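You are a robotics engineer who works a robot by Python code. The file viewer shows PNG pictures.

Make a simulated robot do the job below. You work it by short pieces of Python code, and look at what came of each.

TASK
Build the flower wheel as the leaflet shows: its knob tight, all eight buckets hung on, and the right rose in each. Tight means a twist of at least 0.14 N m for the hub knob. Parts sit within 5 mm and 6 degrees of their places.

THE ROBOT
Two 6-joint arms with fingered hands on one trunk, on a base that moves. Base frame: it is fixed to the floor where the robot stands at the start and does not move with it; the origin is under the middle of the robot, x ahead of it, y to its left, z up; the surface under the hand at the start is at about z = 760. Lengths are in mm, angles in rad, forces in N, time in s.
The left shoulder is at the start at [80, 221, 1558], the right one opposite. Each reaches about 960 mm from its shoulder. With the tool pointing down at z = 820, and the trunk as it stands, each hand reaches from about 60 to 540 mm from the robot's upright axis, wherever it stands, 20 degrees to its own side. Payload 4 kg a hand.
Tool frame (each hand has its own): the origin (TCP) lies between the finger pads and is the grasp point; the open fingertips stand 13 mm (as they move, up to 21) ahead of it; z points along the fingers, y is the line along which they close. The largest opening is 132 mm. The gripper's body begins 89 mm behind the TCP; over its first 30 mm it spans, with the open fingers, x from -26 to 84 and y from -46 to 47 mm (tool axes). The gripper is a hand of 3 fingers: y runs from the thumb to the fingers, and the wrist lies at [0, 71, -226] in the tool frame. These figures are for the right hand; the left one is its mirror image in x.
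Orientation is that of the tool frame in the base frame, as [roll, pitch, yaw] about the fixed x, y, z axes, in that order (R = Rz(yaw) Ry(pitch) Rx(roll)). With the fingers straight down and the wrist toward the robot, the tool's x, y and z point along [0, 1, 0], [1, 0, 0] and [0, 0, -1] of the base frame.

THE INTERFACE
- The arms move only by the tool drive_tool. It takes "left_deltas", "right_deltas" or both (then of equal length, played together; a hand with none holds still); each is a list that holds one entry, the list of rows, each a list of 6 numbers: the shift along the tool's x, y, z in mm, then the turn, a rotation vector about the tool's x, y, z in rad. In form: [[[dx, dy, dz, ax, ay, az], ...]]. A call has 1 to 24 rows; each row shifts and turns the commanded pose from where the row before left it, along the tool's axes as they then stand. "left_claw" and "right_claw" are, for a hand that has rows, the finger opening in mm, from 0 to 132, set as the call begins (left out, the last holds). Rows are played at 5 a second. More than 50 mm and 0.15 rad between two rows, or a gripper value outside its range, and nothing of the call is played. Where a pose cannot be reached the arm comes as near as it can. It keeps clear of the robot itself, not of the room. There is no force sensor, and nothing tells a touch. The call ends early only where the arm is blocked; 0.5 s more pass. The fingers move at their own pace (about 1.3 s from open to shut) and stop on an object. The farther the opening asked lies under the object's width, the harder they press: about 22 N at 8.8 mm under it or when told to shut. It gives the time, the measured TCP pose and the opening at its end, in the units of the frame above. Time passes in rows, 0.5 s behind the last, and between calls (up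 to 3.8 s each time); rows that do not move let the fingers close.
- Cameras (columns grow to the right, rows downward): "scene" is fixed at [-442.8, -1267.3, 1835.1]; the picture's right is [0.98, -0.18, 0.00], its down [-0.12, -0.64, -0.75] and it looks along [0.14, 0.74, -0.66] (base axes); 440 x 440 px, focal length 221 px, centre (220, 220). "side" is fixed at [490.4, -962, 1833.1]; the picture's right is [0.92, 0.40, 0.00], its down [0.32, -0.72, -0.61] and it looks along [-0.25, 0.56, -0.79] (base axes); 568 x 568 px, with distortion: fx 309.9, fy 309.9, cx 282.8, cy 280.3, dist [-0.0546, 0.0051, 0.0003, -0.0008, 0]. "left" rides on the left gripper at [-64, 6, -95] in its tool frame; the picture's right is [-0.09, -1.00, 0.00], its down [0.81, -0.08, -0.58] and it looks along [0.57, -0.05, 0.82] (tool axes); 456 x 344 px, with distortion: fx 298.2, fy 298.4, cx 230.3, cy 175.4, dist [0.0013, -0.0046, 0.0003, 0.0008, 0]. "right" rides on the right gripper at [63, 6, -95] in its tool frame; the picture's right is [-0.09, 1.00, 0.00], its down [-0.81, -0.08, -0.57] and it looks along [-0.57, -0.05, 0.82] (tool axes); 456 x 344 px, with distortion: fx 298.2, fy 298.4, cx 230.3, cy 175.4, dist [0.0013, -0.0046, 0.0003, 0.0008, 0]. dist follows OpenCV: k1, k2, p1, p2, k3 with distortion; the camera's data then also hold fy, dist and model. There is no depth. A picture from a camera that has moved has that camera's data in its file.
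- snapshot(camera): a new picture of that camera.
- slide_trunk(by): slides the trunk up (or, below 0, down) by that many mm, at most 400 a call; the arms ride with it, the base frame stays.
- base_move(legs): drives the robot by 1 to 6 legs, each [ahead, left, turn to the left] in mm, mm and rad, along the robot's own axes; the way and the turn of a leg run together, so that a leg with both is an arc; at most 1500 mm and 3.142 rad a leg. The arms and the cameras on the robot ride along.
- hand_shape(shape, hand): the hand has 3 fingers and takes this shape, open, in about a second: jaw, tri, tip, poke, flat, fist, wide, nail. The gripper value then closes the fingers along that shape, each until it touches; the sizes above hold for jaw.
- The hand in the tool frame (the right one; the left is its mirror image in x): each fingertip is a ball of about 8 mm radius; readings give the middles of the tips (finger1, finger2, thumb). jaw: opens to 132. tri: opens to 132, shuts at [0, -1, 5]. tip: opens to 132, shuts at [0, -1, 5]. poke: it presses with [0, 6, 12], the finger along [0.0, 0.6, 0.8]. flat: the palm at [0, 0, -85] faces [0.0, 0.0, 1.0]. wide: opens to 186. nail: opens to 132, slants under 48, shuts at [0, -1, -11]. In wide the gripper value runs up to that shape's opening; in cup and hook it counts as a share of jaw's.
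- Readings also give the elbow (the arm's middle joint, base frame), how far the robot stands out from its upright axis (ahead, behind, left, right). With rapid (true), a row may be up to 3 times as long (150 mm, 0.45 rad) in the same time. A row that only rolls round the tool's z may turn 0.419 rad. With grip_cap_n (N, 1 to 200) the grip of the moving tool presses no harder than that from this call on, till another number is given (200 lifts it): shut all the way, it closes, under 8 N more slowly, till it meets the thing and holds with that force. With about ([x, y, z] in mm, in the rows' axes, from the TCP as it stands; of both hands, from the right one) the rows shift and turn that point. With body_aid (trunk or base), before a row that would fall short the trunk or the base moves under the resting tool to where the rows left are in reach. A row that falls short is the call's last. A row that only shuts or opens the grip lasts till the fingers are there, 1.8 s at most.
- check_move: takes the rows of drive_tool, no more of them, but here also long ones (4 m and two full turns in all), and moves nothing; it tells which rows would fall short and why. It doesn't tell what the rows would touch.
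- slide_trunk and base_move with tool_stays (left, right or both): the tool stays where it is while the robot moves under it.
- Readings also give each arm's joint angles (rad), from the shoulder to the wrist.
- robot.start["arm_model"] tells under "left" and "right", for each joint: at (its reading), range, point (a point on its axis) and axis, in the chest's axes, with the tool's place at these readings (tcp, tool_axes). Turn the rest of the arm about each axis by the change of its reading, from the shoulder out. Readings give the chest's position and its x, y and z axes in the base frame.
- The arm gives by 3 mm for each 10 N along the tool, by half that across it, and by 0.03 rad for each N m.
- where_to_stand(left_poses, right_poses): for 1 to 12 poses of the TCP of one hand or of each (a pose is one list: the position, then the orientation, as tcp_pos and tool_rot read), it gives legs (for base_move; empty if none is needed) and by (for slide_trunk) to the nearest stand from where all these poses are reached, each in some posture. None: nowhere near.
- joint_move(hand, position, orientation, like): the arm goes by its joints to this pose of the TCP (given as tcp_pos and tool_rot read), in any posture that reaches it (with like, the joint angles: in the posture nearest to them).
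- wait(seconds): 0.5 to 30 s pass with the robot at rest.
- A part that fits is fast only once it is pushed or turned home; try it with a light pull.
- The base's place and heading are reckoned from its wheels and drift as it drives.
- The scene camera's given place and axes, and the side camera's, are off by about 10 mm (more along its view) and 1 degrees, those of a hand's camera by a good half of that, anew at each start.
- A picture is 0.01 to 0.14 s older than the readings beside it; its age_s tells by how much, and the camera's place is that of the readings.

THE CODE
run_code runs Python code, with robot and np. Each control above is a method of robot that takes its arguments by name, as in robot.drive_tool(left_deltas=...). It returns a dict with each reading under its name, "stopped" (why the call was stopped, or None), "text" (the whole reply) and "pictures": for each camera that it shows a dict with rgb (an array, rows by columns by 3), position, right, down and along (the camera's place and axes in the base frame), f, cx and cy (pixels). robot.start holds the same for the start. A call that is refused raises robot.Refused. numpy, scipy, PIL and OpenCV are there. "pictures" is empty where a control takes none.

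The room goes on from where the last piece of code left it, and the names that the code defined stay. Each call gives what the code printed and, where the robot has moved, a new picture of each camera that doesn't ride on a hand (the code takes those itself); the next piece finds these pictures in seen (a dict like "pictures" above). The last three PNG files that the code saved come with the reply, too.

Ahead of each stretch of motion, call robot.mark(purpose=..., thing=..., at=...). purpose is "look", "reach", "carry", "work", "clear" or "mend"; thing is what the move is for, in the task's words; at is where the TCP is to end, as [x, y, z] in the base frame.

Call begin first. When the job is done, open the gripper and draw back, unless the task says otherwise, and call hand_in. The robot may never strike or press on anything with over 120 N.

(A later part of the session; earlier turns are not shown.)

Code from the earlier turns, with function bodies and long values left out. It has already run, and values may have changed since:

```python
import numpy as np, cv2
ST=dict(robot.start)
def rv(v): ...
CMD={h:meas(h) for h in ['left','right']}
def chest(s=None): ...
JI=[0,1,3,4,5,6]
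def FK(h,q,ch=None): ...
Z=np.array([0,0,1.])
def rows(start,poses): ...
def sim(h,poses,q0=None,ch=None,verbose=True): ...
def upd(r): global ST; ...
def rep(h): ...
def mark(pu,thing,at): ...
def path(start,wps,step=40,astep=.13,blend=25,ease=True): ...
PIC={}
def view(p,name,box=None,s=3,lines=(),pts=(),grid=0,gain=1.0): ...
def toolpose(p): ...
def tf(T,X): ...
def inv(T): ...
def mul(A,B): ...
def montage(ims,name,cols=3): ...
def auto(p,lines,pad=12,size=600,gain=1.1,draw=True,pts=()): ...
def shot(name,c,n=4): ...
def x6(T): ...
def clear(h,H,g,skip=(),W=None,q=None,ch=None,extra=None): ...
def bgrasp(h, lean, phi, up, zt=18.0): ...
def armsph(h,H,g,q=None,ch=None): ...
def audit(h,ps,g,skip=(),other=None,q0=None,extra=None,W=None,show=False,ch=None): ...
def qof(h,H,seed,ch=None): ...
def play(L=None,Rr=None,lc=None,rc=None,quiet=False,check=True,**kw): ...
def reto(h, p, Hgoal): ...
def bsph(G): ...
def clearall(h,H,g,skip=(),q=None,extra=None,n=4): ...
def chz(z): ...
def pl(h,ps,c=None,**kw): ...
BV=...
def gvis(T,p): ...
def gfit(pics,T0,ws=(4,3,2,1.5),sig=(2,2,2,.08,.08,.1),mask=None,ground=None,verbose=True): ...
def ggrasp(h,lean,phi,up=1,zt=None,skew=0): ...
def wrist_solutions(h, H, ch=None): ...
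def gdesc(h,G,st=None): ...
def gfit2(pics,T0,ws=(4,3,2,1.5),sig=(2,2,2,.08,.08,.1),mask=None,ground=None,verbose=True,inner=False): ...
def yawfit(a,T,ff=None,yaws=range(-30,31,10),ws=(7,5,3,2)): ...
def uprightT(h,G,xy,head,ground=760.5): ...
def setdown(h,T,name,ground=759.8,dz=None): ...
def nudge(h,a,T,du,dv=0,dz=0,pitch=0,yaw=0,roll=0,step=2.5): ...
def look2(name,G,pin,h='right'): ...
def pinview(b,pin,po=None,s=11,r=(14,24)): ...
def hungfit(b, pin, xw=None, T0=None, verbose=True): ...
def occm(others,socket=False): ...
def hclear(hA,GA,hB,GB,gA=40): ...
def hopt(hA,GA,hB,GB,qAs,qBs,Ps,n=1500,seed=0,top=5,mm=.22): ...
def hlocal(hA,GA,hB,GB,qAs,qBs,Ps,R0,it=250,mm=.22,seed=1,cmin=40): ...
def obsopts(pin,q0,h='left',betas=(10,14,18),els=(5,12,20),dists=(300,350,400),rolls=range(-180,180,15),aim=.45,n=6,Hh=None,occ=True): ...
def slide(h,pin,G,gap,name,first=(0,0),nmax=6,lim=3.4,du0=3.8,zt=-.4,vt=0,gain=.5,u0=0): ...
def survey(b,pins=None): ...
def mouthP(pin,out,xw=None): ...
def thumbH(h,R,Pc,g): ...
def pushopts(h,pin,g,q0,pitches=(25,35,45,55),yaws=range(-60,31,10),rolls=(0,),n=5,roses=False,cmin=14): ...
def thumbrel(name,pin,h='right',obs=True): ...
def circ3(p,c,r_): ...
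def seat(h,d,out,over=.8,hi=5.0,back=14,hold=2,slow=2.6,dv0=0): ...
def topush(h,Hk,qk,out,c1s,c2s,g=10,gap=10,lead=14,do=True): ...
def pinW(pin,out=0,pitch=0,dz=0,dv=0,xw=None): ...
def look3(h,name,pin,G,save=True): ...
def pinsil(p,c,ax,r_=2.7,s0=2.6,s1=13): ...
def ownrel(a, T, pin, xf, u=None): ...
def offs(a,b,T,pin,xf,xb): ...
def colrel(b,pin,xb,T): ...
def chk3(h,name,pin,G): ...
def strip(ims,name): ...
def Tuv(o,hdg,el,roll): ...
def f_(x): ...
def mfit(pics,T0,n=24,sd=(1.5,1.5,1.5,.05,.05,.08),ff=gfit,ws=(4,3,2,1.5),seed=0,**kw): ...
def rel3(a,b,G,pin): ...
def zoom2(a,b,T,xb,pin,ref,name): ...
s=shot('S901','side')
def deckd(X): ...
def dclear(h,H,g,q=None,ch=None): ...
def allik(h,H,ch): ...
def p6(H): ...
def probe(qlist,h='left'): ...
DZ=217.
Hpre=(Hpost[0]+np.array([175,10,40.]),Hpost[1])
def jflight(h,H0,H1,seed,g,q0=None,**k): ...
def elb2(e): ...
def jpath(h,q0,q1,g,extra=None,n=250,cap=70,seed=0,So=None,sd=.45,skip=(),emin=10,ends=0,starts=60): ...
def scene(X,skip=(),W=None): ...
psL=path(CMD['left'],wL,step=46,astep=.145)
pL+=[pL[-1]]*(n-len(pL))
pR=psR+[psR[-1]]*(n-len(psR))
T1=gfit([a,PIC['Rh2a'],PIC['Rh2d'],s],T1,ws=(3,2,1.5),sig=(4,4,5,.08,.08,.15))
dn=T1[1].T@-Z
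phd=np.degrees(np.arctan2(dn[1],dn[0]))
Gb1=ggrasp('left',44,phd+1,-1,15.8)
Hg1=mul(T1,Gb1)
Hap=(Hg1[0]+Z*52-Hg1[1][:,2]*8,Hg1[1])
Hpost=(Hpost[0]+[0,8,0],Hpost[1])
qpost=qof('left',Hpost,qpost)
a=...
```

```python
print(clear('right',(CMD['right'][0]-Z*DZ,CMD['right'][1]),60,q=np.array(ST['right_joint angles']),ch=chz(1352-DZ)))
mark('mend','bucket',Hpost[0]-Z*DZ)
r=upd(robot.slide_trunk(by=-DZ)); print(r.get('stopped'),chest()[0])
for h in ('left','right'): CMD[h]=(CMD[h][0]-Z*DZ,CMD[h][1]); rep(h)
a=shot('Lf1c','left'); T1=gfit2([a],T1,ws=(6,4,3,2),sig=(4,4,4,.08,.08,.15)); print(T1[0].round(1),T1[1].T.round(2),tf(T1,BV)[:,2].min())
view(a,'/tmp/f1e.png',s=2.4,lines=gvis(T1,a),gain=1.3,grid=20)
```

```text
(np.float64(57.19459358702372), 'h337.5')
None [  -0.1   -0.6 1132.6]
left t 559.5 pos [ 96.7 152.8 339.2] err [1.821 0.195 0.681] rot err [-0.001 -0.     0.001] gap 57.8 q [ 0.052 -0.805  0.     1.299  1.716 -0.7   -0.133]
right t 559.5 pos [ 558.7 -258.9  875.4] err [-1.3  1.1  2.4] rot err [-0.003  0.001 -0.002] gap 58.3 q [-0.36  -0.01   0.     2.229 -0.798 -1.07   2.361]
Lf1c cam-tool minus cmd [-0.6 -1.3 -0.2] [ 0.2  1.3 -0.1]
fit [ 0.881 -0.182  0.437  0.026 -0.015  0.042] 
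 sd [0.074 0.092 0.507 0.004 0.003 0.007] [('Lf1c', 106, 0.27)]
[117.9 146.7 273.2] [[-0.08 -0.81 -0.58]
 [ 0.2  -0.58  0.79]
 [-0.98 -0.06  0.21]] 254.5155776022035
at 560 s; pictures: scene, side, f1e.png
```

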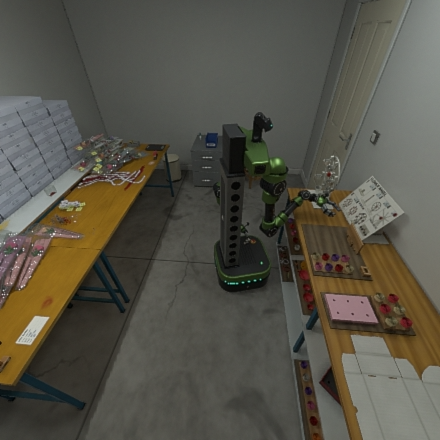

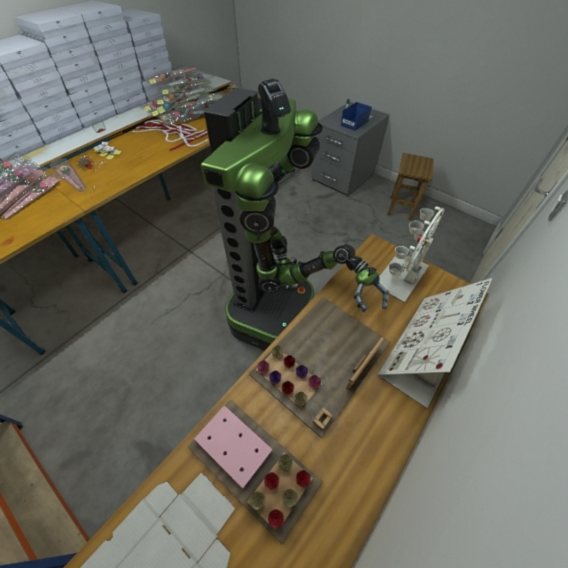

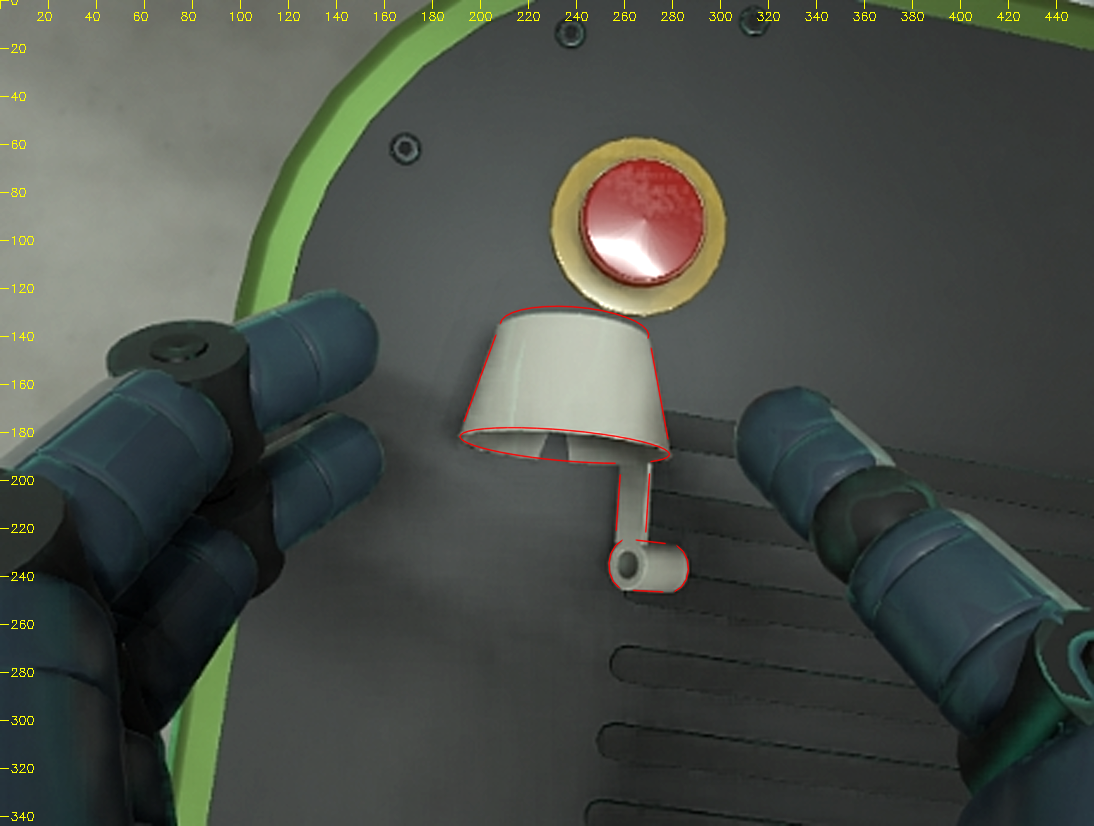

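```python
out=mfit([a],T1,n=12,sd=(1,1,1.5,.04,.04,.05),ws=(4,3,2,1.5))
for o_ in out[:5]: print(o_[0],o_[1][0].round(1),o_[1][1].T[[0,2]].round(2).tolist(),round(tf(o_[1],BV)[:,2].min(),1))
T1=out[0][1]; dn=T1[1].T@-Z; phd=np.degrees(np.arctan2(dn[1],dn[0])); print(phd)
for dph in (0,2,4):
  Gb1=ggrasp('left',44,phd+dph,-1,15.8); Hg1=mul(T1,Gb1); H1=reto('left',a,Hg1)
  ps=path(CMD['left'],[(H1[0]+Z*24-H1[1][:,2]*4,H1[1]),H1],step=11,blend=6); Q,E=sim('left',ps)
  print(dph,[round(elb2(FK('left',q)[2][3])) for q in Q],dclear('left',Hg1,56),robot.check_move(left_deltas=[rows(CMD['left'],ps)])['text'][:300])
montage([auto(a,gvis(T1,a),size=700,gain=1.2)],'/tmp/f1f.png',1)
```

```text
108.0 [117.4 146.8 273.1] [[-0.07, -0.81, -0.59], [-0.98, -0.06, 0.21]] 254.3
107.0 [117.5 146.8 273.3] [[-0.07, -0.81, -0.59], [-0.98, -0.06, 0.21]] 254.4
107.0 [117.5 146.8 273.3] [[-0.07, -0.81, -0.59], [-0.98, -0.06, 0.21]] 254.4
107.0 [117.5 146.8 273.2] [[-0.07, -0.81, -0.59], [-0.98, -0.06, 0.21]] 254.4
107.0 [117.5 146.8 273.3] [[-0.07, -0.81, -0.59], [-0.98, -0.06, 0.21]] 254.5
-53.05651908029982
left n 7 maxerr 0.0000 minmargin 0.37 maxstep 0.07 qend [ 0.119 -0.609  0.     0.937  1.819 -0.755 -0.394]
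0 [9, 5, 1, 0, 1, 2, 3] {'deck': 6.7, 'estop': 18.5, 'column': 25.5} every row is in reach
left fingertips at the last pose, as now bent (base frame): [[111.0, 184.0, 283.0], [91.0, 182.0, 269.0], [105.0, 108.0, 277.0]]
left n 7 maxerr 0.0000 minmargin 0.37 maxstep 0.07 qend [ 0.068 -0.599  0.     0.917  1.891 -0.771 -0.402]
2 [11, 11, 10, 10, 11, 12, 12] {'deck': 5.5, 'estop': 18.3, 'column': 28.9} every row is in reach
left fingertips at the last pose, as now bent (base frame): [[110.0, 184.0, 282.0], [91.0, 182.0, 267.0], [105.0, 108.0, 278.0]]
left n 7 maxerr 0.0000 minmargin 0.37 maxstep 0.07 qend [ 0.018 -0.589  0.     0.895  1.962 -0.789 -0.411]
4 [13, 16, 19, 21, 21, 21, 21] {'deck': 4.3, 'estop': 18.0, 'column': 31.0} left hand would fall short: row 7 (row 7: the arm would meet the robot's body; short by 4.0 mm and 0.0 rad; no clear posture reaches the last pose from here; it does with the base -71.0 mm ahead and -71.0 to the left and the trunk moved by -150.0; it does with the tool turned by [-0.035, 0.524, -0.0
at 560 s; pictures: scene, side, f1f.png
```

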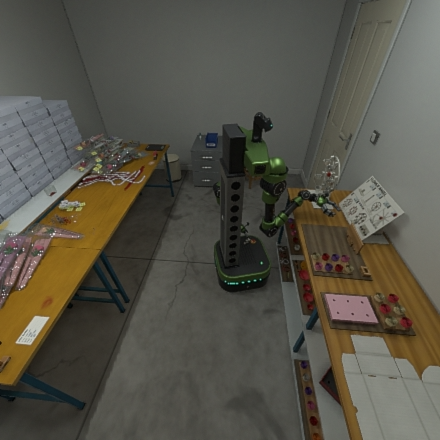

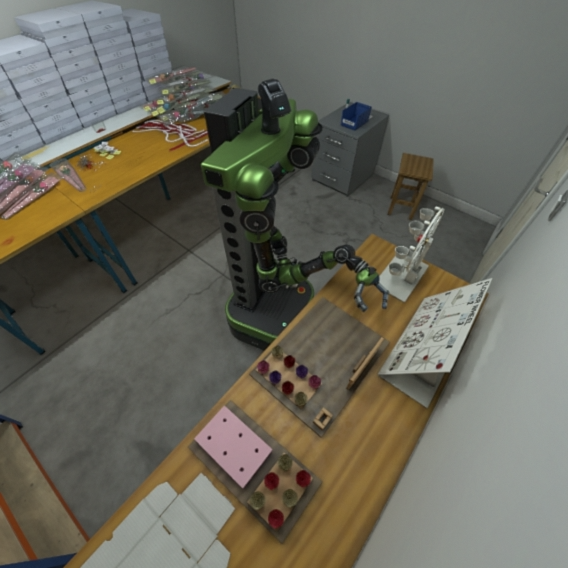

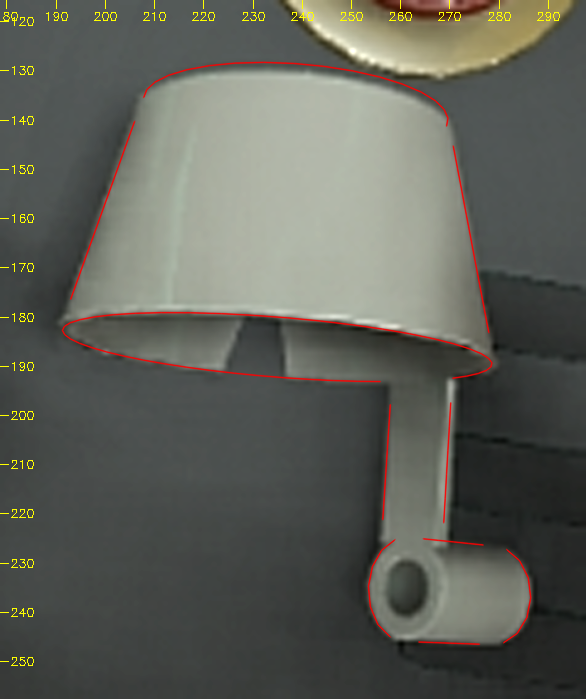

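```python
Gb1=ggrasp('left',43,phd+.5,-1,15.8); Hg1=mul(T1,Gb1); H1=reto('left',a,Hg1); H1=(H1[0]+Z*.8,H1[1])
ps=path(CMD['left'],[(H1[0]+Z*24-H1[1][:,2]*4,H1[1]),H1],step=11,blend=6)
mark('mend','bucket',H1[0]); pl('left',ps,58)
a=shot('Lf1d','left'); T1=mfit([a],T1,n=8,sd=(1,1,1.5,.03,.03,.04),ws=(6,4,3,2,1.5))[0][1]; gdesc('left',mul(inv(toolpose(a)),T1)); print(T1[0].round(1),(T1[1].T@(toolpose(a)[0]-mul(T1,Gb1)[0])).round(1))
view(a,'/tmp/f1g.png',s=2.2,lines=gvis(T1,a),gain=1.3)
```

```text
left t 561.4 pos [100.7 145.2 281.1] err [ 0.543 -0.715  0.017] rot err [ 0.003  0.001 -0.001] gap 57.8 q [ 0.117 -0.607  0.     0.916  1.857 -0.771 -0.443]
Lf1d cam-tool minus cmd [-0.1 -3.5 -0.1] [ 4.1 -1.1 -1.4]
lean 43.0 phi -52.5 skew -0.1 tips z [ 7.1 22.6 16.7] az [-157. -127.   38.] pen [ -7.6  -4.  -10.1]
[117.9 146.  273.3] [0.6 1.4 0.1]
at 561 s; pictures: scene, side, f1g.png
```

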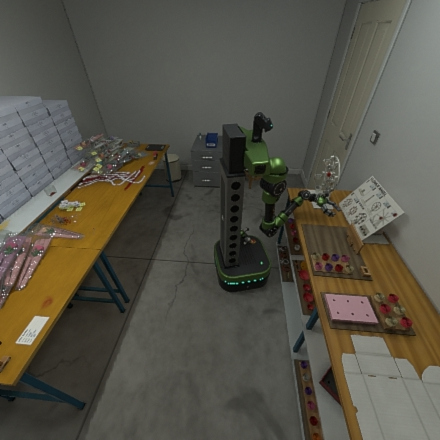

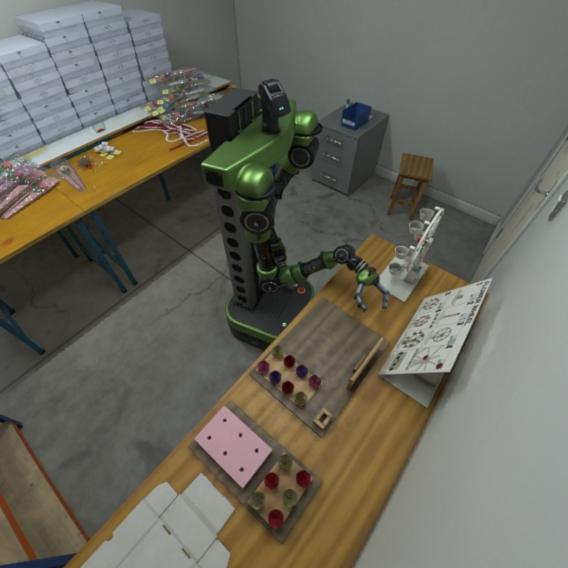

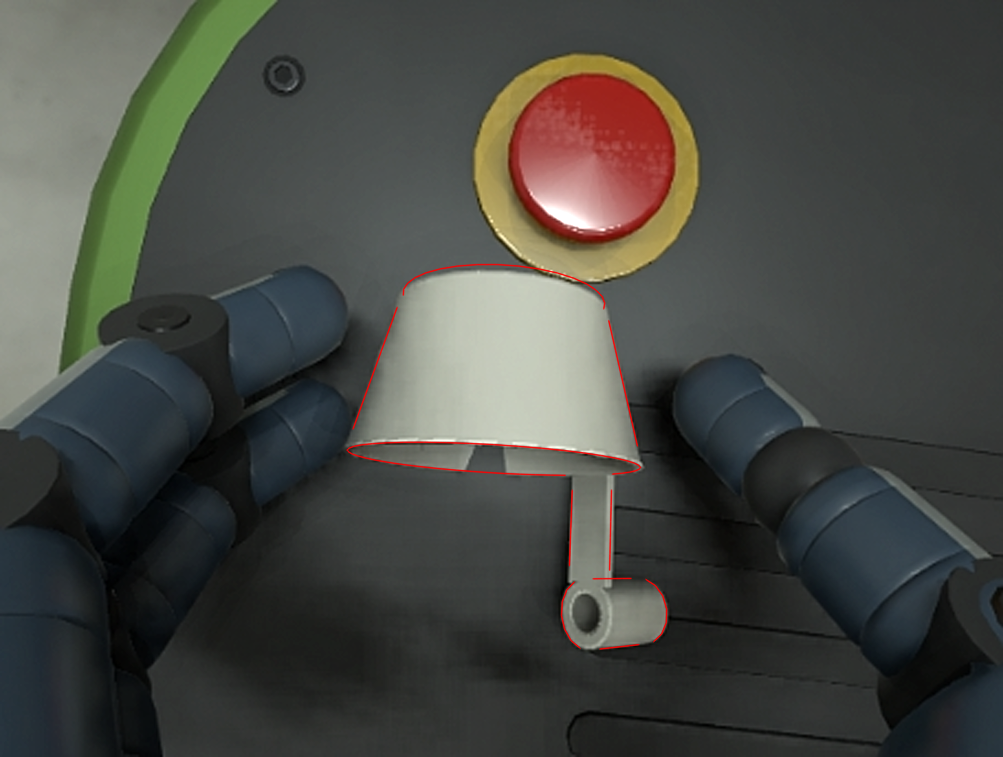

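```python
Hc=(CMD['left'][0]+np.array([-.9,1.8,0.]),CMD['left'][1]); mark('mend','bucket',Hc[0])
pl('left',[Hc]*5,28,grip_cap_n=7)
a=shot('Lf1e','left'); out=mfit([a],T1,n=8,sd=(1,1,1.5,.04,.04,.05),ws=(6,4,3,2,1.5)); T1=out[0][1]; print([o_[0] for o_ in out]); GL=mul(inv(toolpose(a)),T1); gdesc('left',GL)
view(a,'/tmp/f1h.png',s=2.2,lines=gvis(T1,a),gain=1.3)
```

```text
left t 562.5 pos [100.6 146.  281.3] err [ 1.343 -1.715  0.217] rot err [ 0.003  0.001 -0.001] gap 40.3 q [ 0.103 -0.607  0.     0.913  1.876 -0.768 -0.449]
Lf1e cam-tool minus cmd [-1.4 -4.1  1.4] [ 1.9  1.6 -3.2]
[88.0, 88.0, 88.0, 52.0, 45.0, 44.0, 42.0, 38.0]
lean 38.6 phi -45.7 skew -3.1 tips z [ 5.5 20.1 15.9] az [-161. -125.   45.] pen [0.2 2.2 1.8]
at 563 s; pictures: scene, side, f1h.png
```

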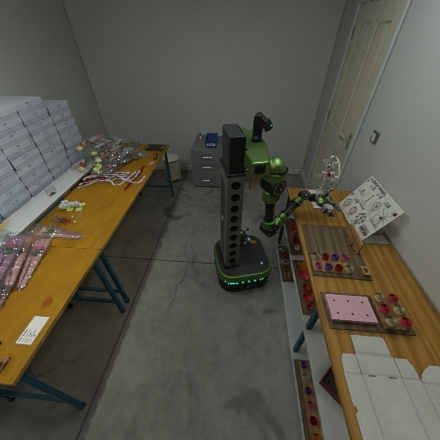

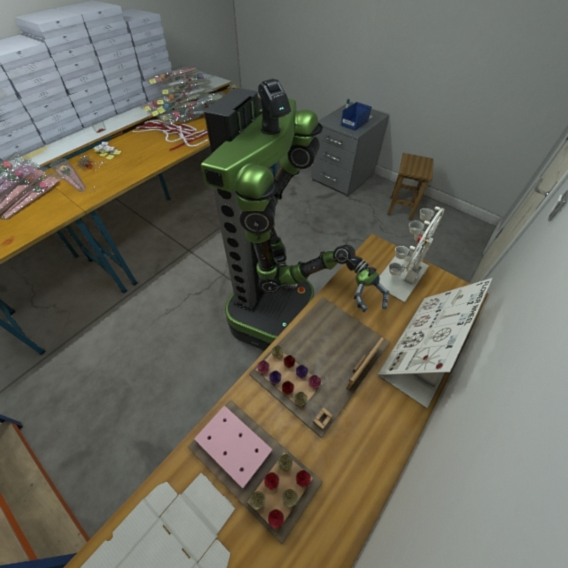

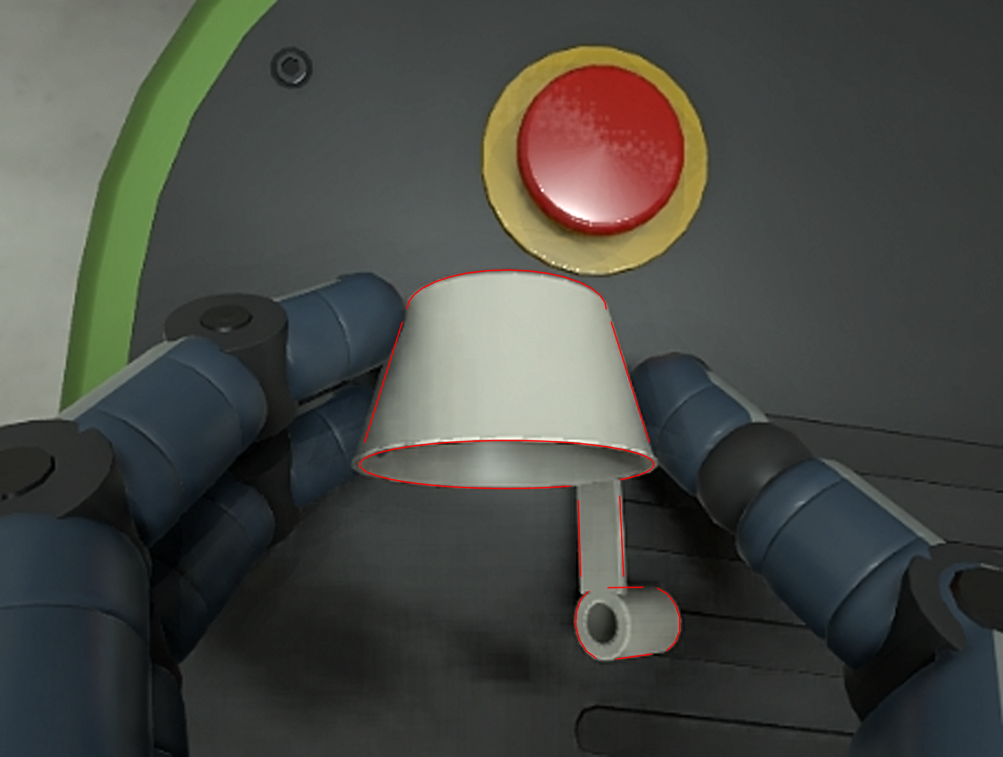

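```python
UP=267.
mark('mend','bucket',CMD['left'][0]+Z*UP)
r=upd(robot.slide_trunk(by=UP)); print(r.get('stopped'),chest()[0])
for h in ('left','right'): CMD[h]=(CMD[h][0]+Z*UP,CMD[h][1]); rep(h)
a=shot('Lf1f','left'); out=mfit([a],mul(toolpose(a),GL),n=6,sd=(1,1,1,.03,.03,.04),ws=(6,4,3,2,1.5)); T1=out[0][1]; GL=mul(inv(toolpose(a)),T1); gdesc('left',GL)
view(a,'/tmp/f1i.png',s=1.8,lines=gvis(T1,a),gain=1.3)
# set-down options
qL0=np.array(ST['left_joint angles'])
for sd_ in ((490,-30),(480,20),(500,60)):
  for sdir in (-25,-5,15):
    TS=(np.r_[sd_,763.],rv([0,0,np.radians(sdir)])); H=mul(TS,inv(GL)); HR=mul(TS,bgrasp('right',38,-22,1,17))
    print(sd_,sdir,[(q[JI].round(2).tolist(),round(elb2(FK('left',q)[2][3]))) for q in wrist_solutions('left',H) if q[5]<0],clearall('left',H,56,n=3)[1:],[(q[JI].round(2).tolist(),round(elb2(FK('right',q)[2][3]))) for q in wrist_solutions('right',HR) if q[5]<0],clearall('right',HR,56,skip=('table',),n=1))
```

```text
None [   0.4    0.6 1398.9]
left t 566.4 pos [ 99.5 147.6 548.4] err [ 0.243 -0.115  0.317] rot err [ 0.002  0.001 -0.003] gap 40.0 q [ 0.096 -0.613  0.     0.925  1.876 -0.764 -0.442]
right t 566.4 pos [ 559.2 -257.6 1141.5] err [-0.8  2.4  1.5] rot err [-0.003  0.001 -0.002] gap 58.3 q [-0.361 -0.009  0.     2.231 -0.798 -1.072  2.36 ]
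Lf1f cam-tool minus cmd [-1.3 -1.3 -0.4] [ 5.2  1.6 -0.4]
lean 38.8 phi -45.1 skew -3.2 tips z [ 5.9 20.  15.9] az [-162. -124.   45.] pen [1.2 1.9 2.1]
(490, -30) -25 [([-0.43, -0.13, 1.61, -0.15, -0.51, -2.11], 91)] [('under', 15.2, [-12.0, 36.0, 4.0]), ('plate', 19.4, [-0.0, -36.0, 4.0])] [] [('plate', 29.3, [0.0, -36.0, 4.0])]
(490, -30) -5 [([-0.6, -0.15, 1.62, -0.77, -0.76, -1.3], 91)] [('under', 15.2, [-12.0, 36.0, 4.0]), ('plate', 27.1, [-0.0, -36.0, 4.0])] [([-0.65, -0.15, 1.65, -0.25, -0.6, 2.58], 89)] [('plate', 40.6, [0.0, -36.0, 4.0])]
(490, -30) 15 [([-0.76, -0.09, 1.56, -0.96, -1.15, -0.9], 98)] [('under', 15.2, [-12.0, 36.0, 4.0]), ('plate', 37.8, [-0.0, -36.0, 4.0])] [([-0.48, -0.21, 1.7, 0.45, -0.65, 1.69], 80)] [('plate', 38.8, [12.0, 36.0, 4.0])]
(480, 20) -25 [([-0.29, -0.2, 1.68, 0.09, -0.5, -2.39], 76)] [('under', 15.2, [-12.0, 36.0, 4.0]), ('plate', 40.5, [-0.0, -36.0, 4.0])] [([-0.86, 0.04, 1.45, -0.77, -0.88, -2.97], 108)] [('plate', 51.2, [0.0, -36.0, 4.0])]
(480, 20) -5 [([-0.48, -0.24, 1.71, -0.68, -0.67, -1.43], 80)] [('under', 15.2, [-12.0, 36.0, 4.0]), ('plate', 49.0, [-0.0, -36.0, 4.0])] [([-0.78, -0.09, 1.59, -0.42, -0.65, 2.79], 96)] [('plate', 62.9, [0.0, -36.0, 4.0])]
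(480, 20) 15 [([-0.67, -0.19, 1.67, -0.94, -1.07, -0.96], 90)] [('under', 15.2, [-12.0, 36.0, 4.0]), ('plate', 60.1, [-0.0, -36.0, 4.0])] [([-0.64, -0.16, 1.66, 0.25, -0.6, 1.94], 89)] [('plate', 58.1, [12.0, 36.0, 4.0])]
(500, 60) -25 [([-0.14, -0.17, 1.65, 0.32, -0.53, -2.68], 78)] [('under', 15.2, [-12.0, 36.0, 4.0]), ('plate', 32.4, [-0.0, -36.0, 4.0])] [([-0.88, 0.16, 1.3, -0.8, -0.88, -2.92], 128)] [('plate', 42.9, [0.0, -36.0, 4.0])]
(500, 60) -5 [([-0.32, -0.23, 1.7, -0.51, -0.58, -1.66], 73)] [('under', 15.2, [-12.0, 36.0, 4.0]), ('plate', 40.7, [-0.0, -36.0, 4.0])] [([-0.82, 0.03, 1.46, -0.46, -0.65, 2.86], 109)] [('plate', 54.6, [0.0, -36.0, 4.0])]
(500, 60) 15 [([-0.52, -0.21, 1.68, -0.9, -0.95, -1.06], 84)] [('under', 15.2, [-12.0, 36.0, 4.0]), ('plate', 51.7, [-0.0, -36.0, 4.0])] [([-0.69, -0.06, 1.56, 0.18, -0.59, 2.04], 100)] [('plate', 50.1, [12.0, 36.0, 4.0])]
at 566 s; pictures: scene, side, f1i.png
```

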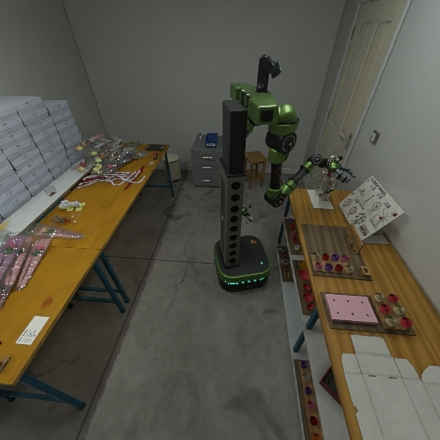

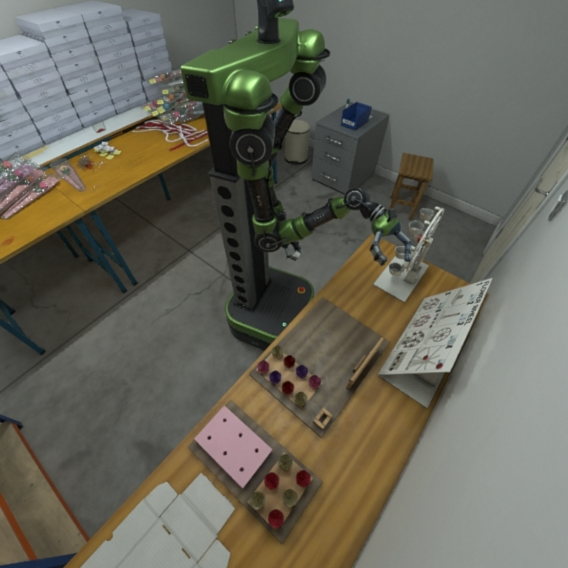

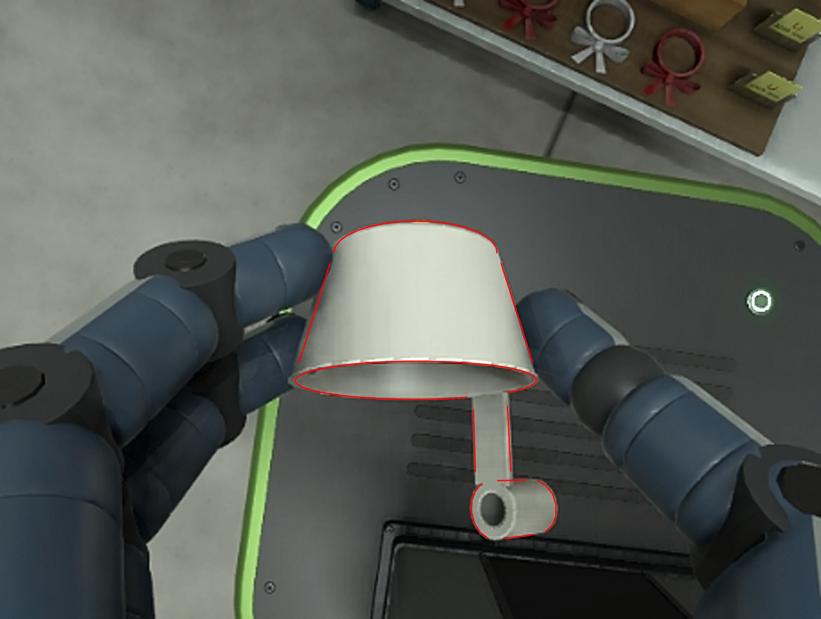

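```python
TS=(np.array([480,10,759.8+22]),rv([0,0,np.radians(5)])); HS0=mul(TS,inv(GL)); qS=[q for q in wrist_solutions('left',HS0) if q[5]<0][0]; print(qS.round(2))
Bs=bsph(GL); qc=qof('left',CMD['left'],qL0)
qx=np.array([-.08,-.58,0,1.5,1.05,-.85,-.55]); Hx=FK('left',qx)[:2]; print(Hx[0].round(),FK('left',qx)[2][5].round())
for t in np.linspace(0,1,6):
    q=qc+(qx-qc)*t; H=FK('left',q)[:2]; Xb=tf(H,Bs[:,:3]); print(H[0].round(),dclear('left',H,40,q)['column'],round((deckd(Xb)['column']-Bs[:,3]).min()),round(elb2(FK('left',q)[2][3])),clear('left',H,40,q=q,extra=Bs))
So=armsph('right',CMD['right'],58,np.array(ST['right_joint angles']))
wL=jflight('left',Hx,HS0,qS,40,q0=qx,extra=Bs,n=250,cap=50,emin=15,starts=100,ends=.45,So=So)
psL=path(Hx,wL,step=36,astep=.14); Q=audit('left',psL,40,q0=qx,extra=Bs,show=True)
```

```text
[-0.61 -0.22  0.    1.74 -0.83 -0.92 -1.18]
[295.  83. 693.] [153. 216. 827.]
[ 99. 148. 548.] 14.7 112 8 (np.float64(292.18020431650905), 'under')
[150. 137. 572.] 21.3 160 14 (np.float64(241.7931533098199), 'under')
[194. 124. 600.] 27.8 205 21 (np.float64(193.2718603843798), 'under')
[233. 110. 629.] 34.1 247 27 (np.float64(149.2467840794518), 'under')
[266.  96. 661.] 40.4 286 33 (np.float64(111.86393633730961), 'under')
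[295.  83. 693.] 46.5 324 39 (np.float64(80.51887334667117), 'under')
jpath [(51, 65, np.float64(0.5), 368, np.float64(2.49)), (50, 45, np.float64(0.5), 298, np.float64(2.43)), (50, 34, np.float64(0.48), 320, np.float64(2.47))]
0 [296.  84. 698.] [-0.09 -0.59  1.53  1.   -0.83 -0.57] 80 under 415 38
1 [298.  85. 707.] [-0.1  -0.61  1.57  0.91 -0.8  -0.6 ] 80 under 414 41
2 [300.  85. 718.] [-0.12 -0.62  1.62  0.82 -0.78 -0.64] 77 under 412 44
3 [304.  84. 729.] [-0.13 -0.63  1.66  0.73 -0.76 -0.67] 72 under 409 48
4 [308.  81. 742.] [-0.15 -0.64  1.71  0.65 -0.74 -0.71] 69 under 396 51
5 [312.  78. 755.] [-0.16 -0.65  1.76  0.57 -0.74 -0.74] 64 under 382 55
6 [317.  74. 768.] [-0.18 -0.65  1.8   0.48 -0.74 -0.78] 60 table 368 59
7 [322.  70. 780.] [-0.2  -0.65  1.85  0.4  -0.75 -0.82] 58 table 354 62
8 [328.  66. 792.] [-0.22 -0.65  1.9   0.32 -0.76 -0.86] 54 table 341 65
9 [334.  62. 804.] [-0.24 -0.64  1.94  0.23 -0.78 -0.9 ] 51 table 327 69
10 [341.  58. 814.] [-0.26 -0.63  1.98  0.15 -0.81 -0.94] 53 table 313 72
11 [349.  55. 823.] [-0.29 -0.61  2.01  0.06 -0.85 -0.98] 52 table 296 75
12 [358.  53. 830.] [-0.32 -0.58  2.04 -0.03 -0.88 -1.02] 50 table 278 77
13 [370.  52. 835.] [-0.35 -0.55  2.06 -0.12 -0.93 -1.06] 50 table 259 79
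14 [384.  51. 838.] [-0.38 -0.51  2.06 -0.22 -0.96 -1.1 ] 51 table 241 81
15 [400.  49. 837.] [-0.42 -0.46  2.05 -0.33 -1.   -1.13] 53 table 222 83
16 [418.  46. 833.] [-0.47 -0.4   2.01 -0.44 -1.01 -1.16] 52 table 205 84
17 [437.  41. 827.] [-0.51 -0.35  1.95 -0.56 -1.01 -1.18] 47 table 192 84
18 [456.  32. 817.] [-0.55 -0.29  1.87 -0.67 -0.99 -1.18] 37 table 183 85
19 [472.  19. 805.] [-0.59 -0.24  1.78 -0.79 -0.94 -1.19] 25 table 180 85
20 [477.  13. 800.] [-0.61 -0.22  1.74 -0.83 -0.92 -1.18] 19 table 181 85
left n 21 ikerr 0.000 margin 0.50 step 0.12 clear 19 table @20 hands 180 elbow 38 q [-0.61 -0.22  1.74 -0.83 -0.92 -1.18]
at 566 s; pictures: none, as the robot has not moved
```

```python
mark('mend','bucket',HS0[0])
r=upd(robot.joint_move(hand='left',position=p6(Hx)[:3],orientation=p6(Hx)[3:],like=[float(x) for x in qx])); CMD['left']=Hx; rep('left'); print(r.get('stopped'))
assert np.abs(np.array(ST['left_joint angles'])-qx).max()<.15 and abs(ST['left_finger_gap']-40)<3
pl('left',psL)
a=shot('Lf1g','left'); out=mfit([a],mul(toolpose(a),GL),n=6,sd=(1,1,1,.03,.03,.04),ws=(6,4,3,2,1.5)); T1=out[0][1]; GL=mul(inv(toolpose(a)),T1); gdesc('left',GL); print(x6(T1))
view(a,'/tmp/f1j.png',s=2,lines=gvis(T1,a))
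```

```text
Traceback (most recent call last):
  File "code398", line 2, in <module>
    r=upd(robot.joint_move(hand='left',position=p6(Hx)[:3],orientation=p6(Hx)[3:],like=[float(x) for x in qx])); CMD['left']=Hx; rep('left'); print(r.get('stopped'))
          ~~~~~~~~~~~~~~~~^^^^^^^^^^^^^^^^^^^^^^^^^^^^^^^^^^^^^^^^^^^^^^^^^^^^^^^^^^^^^^^^^^^^^^^^^^^^^^^^^^^^
Refused: it found no way there; nothing moved
at 566 s; pictures: scene, side
```

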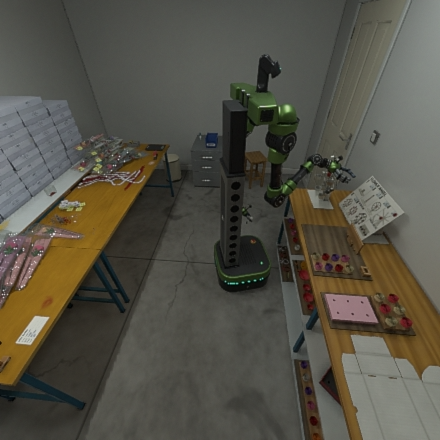

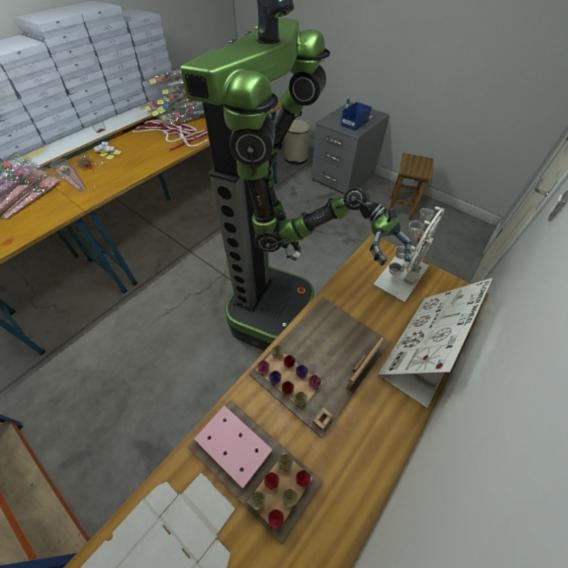

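```python
done=False
for d in ((175,10,100),(175,25,60),(150,10,40),(175,0,20)):
    Hx=(CMD['left'][0]+np.array(d,float),CMD['left'][1]); qx=qof('left',Hx,[0,-.55,0,1.4,1.3,-.7,.5]); print(d,qx.round(2),FK('left',qx)[2][5].round(),round(elb2(FK('left',qx)[2][3])))
    try:
        r=upd(robot.joint_move(hand='left',position=p6(Hx)[:3],orientation=p6(Hx)[3:],like=[float(x) for x in qx])); CMD['left']=Hx; rep('left'); print(r.get('stopped')); done=True; break
    except robot.Refused as e: print('refused',e)
```

```text
(175, 10, 100) [-0.02 -0.62  0.    1.53  1.27 -0.69  0.48] [140. 221. 832.] 29
left t 568.1 pos [274.7 158.9 648.9] err [0.443 1.185 0.817] rot err [ 0.006  0.001 -0.001] gap 40.6 q [-0.005 -0.623  0.     1.538  1.26  -0.7    0.475]
None
at 568 s; pictures: scene, side
```

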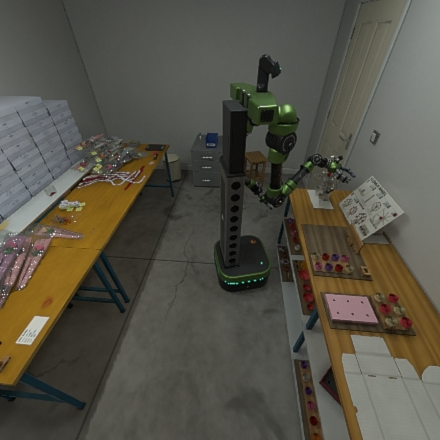

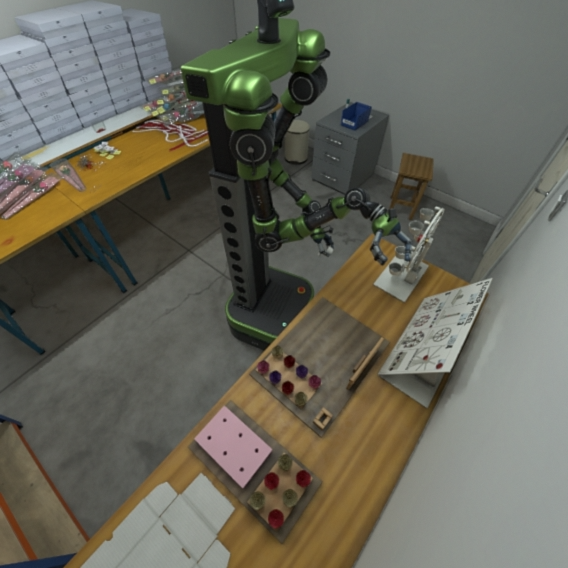

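```python
a=shot('Lf1g','left'); out=mfit([a],mul(toolpose(a),GL),n=6,sd=(1,1,1,.03,.03,.04),ws=(6,4,3,2,1.5)); T1=out[0][1]; GL=mul(inv(toolpose(a)),T1); gdesc('left',GL); Bs=bsph(GL)
HS0=mul(TS,inv(GL)); qS=qof('left',HS0,qS)
wL=jflight('left',CMD['left'],HS0,qS,40,extra=Bs,n=250,cap=50,emin=15,starts=100,ends=.45,So=So)
psL=path(CMD['left'],wL,step=36,astep=.146); Q=audit('left',psL,40,extra=Bs,show=True)
print([round(float(np.hypot(*(FK('left',q)[2][5][:2]-[78,222])))) for q in Q])
```

```text
Lf1g cam-tool minus cmd [-0.4 -1.7  0. ] [ 4.1  1.4 -1.2]
lean 38.6 phi -45.4 skew -3.1 tips z [ 6.  20.1 15.9] az [-163. -125.   46.] pen [0.9 2.  2.1]
jpath [(51, 38, np.float64(0.49), 359, np.float64(3.04)), (50, 40, np.float64(0.46), 370, np.float64(3.1)), (50, 29, np.float64(0.44), 451, np.float64(3.15))]
0 [276. 156. 652.] [-0.03 -0.62  1.54  1.22 -0.7   0.45] 126 under 442 29
1 [279. 154. 660.] [-0.05 -0.63  1.57  1.14 -0.72  0.4 ] 122 under 432 32
2 [283. 151. 667.] [-0.06 -0.63  1.6   1.06 -0.74  0.35] 117 under 424 35
3 [286. 147. 675.] [-0.08 -0.64  1.62  0.98 -0.76  0.29] 110 under 417 38
4 [290. 143. 684.] [-0.1  -0.64  1.65  0.9  -0.78  0.24] 103 under 410 42
5 [294. 139. 693.] [-0.11 -0.65  1.68  0.82 -0.8   0.18] 97 under 403 45
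6 [298. 134. 702.] [-0.13 -0.65  1.71  0.74 -0.82  0.13] 90 under 396 49
7 [301. 129. 712.] [-0.15 -0.66  1.74  0.67 -0.85  0.07] 84 under 390 53
8 [305. 124. 722.] [-0.17 -0.66  1.77  0.59 -0.87  0.01] 79 under 385 57
9 [309. 119. 732.] [-0.19 -0.66  1.81  0.51 -0.89 -0.05] 75 under 376 60
10 [313. 114. 742.] [-0.2  -0.66  1.84  0.44 -0.91 -0.11] 72 table 366 64
11 [317. 109. 752.] [-0.22 -0.66  1.87  0.37 -0.93 -0.17] 68 table 355 68
12 [321. 103. 763.] [-0.25 -0.66  1.91  0.29 -0.95 -0.24] 64 table 344 72
13 [326.  98. 774.] [-0.27 -0.66  1.94  0.22 -0.96 -0.3 ] 59 table 333 75
14 [331.  93. 784.] [-0.29 -0.65  1.97  0.15 -0.98 -0.37] 56 table 321 79
15 [336.  88. 795.] [-0.31 -0.64  2.    0.07 -1.   -0.44] 55 table 309 82
16 [343.  83. 805.] [-0.34 -0.63  2.03  0.   -1.01 -0.51] 53 table 296 85
17 [350.  78. 815.] [-0.36 -0.61  2.05 -0.07 -1.02 -0.58] 52 table 284 88
18 [358.  73. 823.] [-0.39 -0.59  2.07 -0.14 -1.03 -0.65] 53 table 270 90
19 [367.  68. 830.] [-0.41 -0.57  2.08 -0.22 -1.04 -0.72] 51 table 257 92
20 [378.  62. 835.] [-0.44 -0.54  2.08 -0.29 -1.04 -0.79] 50 table 244 93
21 [391.  56. 838.] [-0.47 -0.5   2.07 -0.37 -1.04 -0.87] 52 table 231 93
22 [404.  49. 838.] [-0.5  -0.46  2.04 -0.45 -1.03 -0.94] 54 table 218 92
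23 [420.  42. 834.] [-0.52 -0.41  2.   -0.53 -1.01 -1.  ] 53 table 206 91
24 [436.  34. 827.] [-0.55 -0.36  1.94 -0.62 -0.99 -1.06] 48 table 195 89
25 [453.  26. 817.] [-0.57 -0.3   1.87 -0.7  -0.96 -1.12] 38 table 187 87
26 [470.  17. 805.] [-0.6  -0.24  1.78 -0.79 -0.93 -1.17] 25 table 182 86
27 [477.  14. 800.] [-0.61 -0.22  1.75 -0.83 -0.92 -1.19] 19 table 181 85
left n 28 ikerr 0.000 margin 0.49 step 0.09 clear 19 table @27 hands 181 elbow 29 q [-0.61 -0.22  1.75 -0.83 -0.92 -1.19]
[63, 65, 68, 71, 74, 78, 82, 86, 90, 95, 100, 106, 112, 118, 125, 132, 140, 148, 157, 168, 180, 193, 209, 226, 245, 265, 286, 294]
at 568 s; pictures: none, as the robot has not moved
```

```python
mark('mend','bucket',HS0[0]); pl('left',psL)
a=shot('Lf1h','left'); out=mfit([a],mul(toolpose(a),GL),n=6,sd=(1,1,1,.03,.03,.04),ws=(6,4,3,2,1.5)); T1=out[0][1]; GL=mul(inv(toolpose(a)),T1); gdesc('left',GL); print(x6(T1))
b=shot('Rf1h','right')
montage([view(a,None,s=2,lines=gvis(T1,a)),view(b,None,s=2)],'/tmp/f1j.png',2)
```

```text
left t 575.0 pos [478.3  14.7 800.8] err [1.493 1.058 0.731] rot err [ 0.002 -0.002  0.002] gap 40.3 q [-0.607 -0.23   0.     1.759 -0.833 -0.92  -1.185]
Lf1h cam-tool minus cmd [ 0.7 -1.5  0.2] [-1.4 -2.2  2.3]
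lean 38.7 phi -45.2 skew -3.0 tips z [ 6.1 19.9 15.8] az [-158. -118.   41.] pen [2.2 2.8 1.8]
[478.564  10.044 782.016   4.731   0.021  -0.196]
Rf1h cam-tool minus cmd [1.  1.6 2.1] [-2.5  2.4  0.4]
at 575 s; pictures: scene, side, f1j.png
```

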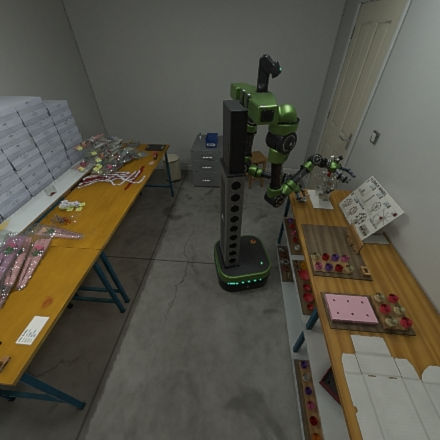

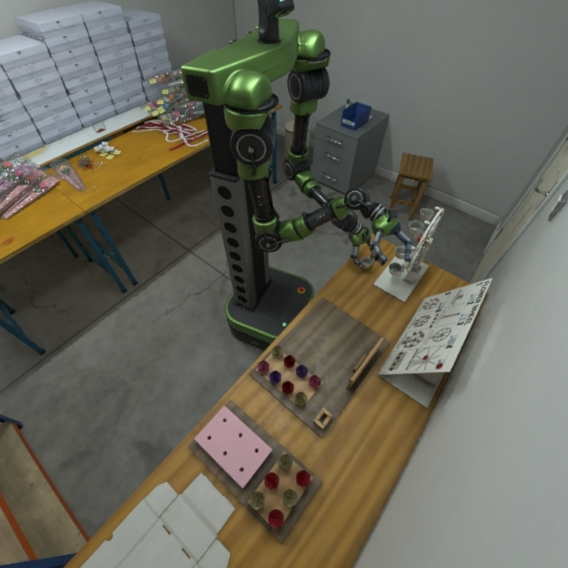

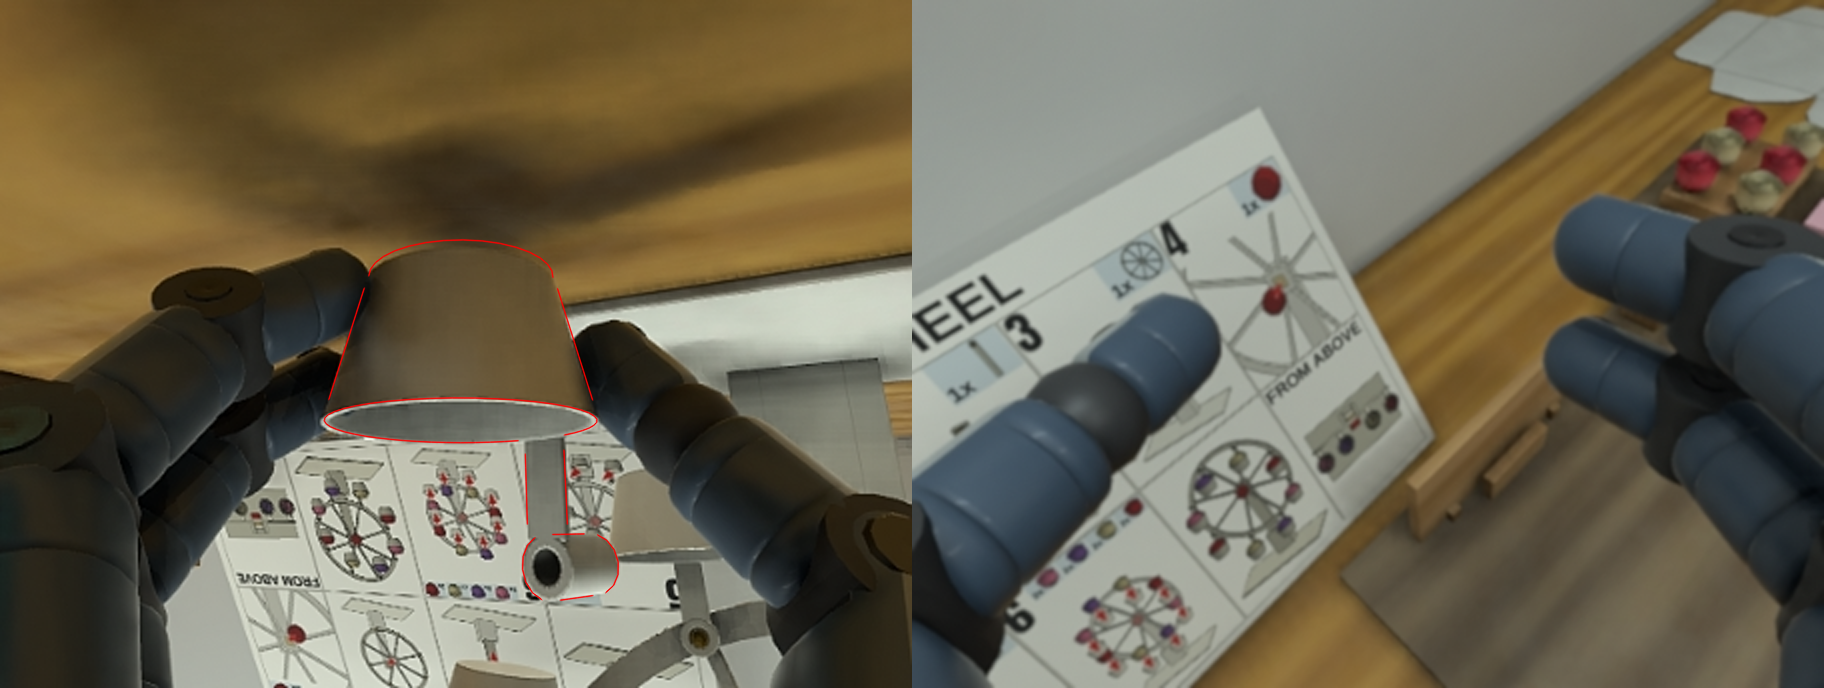

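```python
d=T1[0][2]-(759.8+2.9); Hc=(CMD['left'][0]-Z*d,CMD['left'][1]); mark('mend','bucket',Hc[0])
pl('left',path(CMD['left'],[Hc],step=5),quiet=True)
B1=(Hc[0]-Hc[1][:,2]*25+Z*4,Hc[1]); B2=(Hc[0]-Hc[1][:,2]*62+Z*10,Hc[1]); mark('clear','bucket',B2[0])
pl('left',[Hc]*3+path(Hc,[B1,B2],step=18,blend=5,ease=False),60)
a=shot('Lf1i','left'); Tu=mfit([a],(np.r_[T1[0][:2],759.8],T1[1]),n=6,sd=(1,1,1,.02,.02,.04),ws=(8,6,4,3,2),ground=759.8)[0][1]; print(x6(Tu))
view(a,'/tmp/f1k.png',s=2,lines=gvis(Tu,a))
```

```text
left t 579.1 pos [447.7  37.5 839.1] err [ 0.361 -1.254 -0.079] rot err [-0.002 -0.002  0.003] gap 59.0 q [-0.597 -0.342  0.     1.962 -0.78  -0.976 -1.274]
Lf1i cam-tool minus cmd [ 0.6 -2.   1.1] [-2.  -1.5  3.9]
[480.595   9.619 760.952   1.235  -1.118   1.05 ]
at 579 s; pictures: scene, side, f1k.png
```

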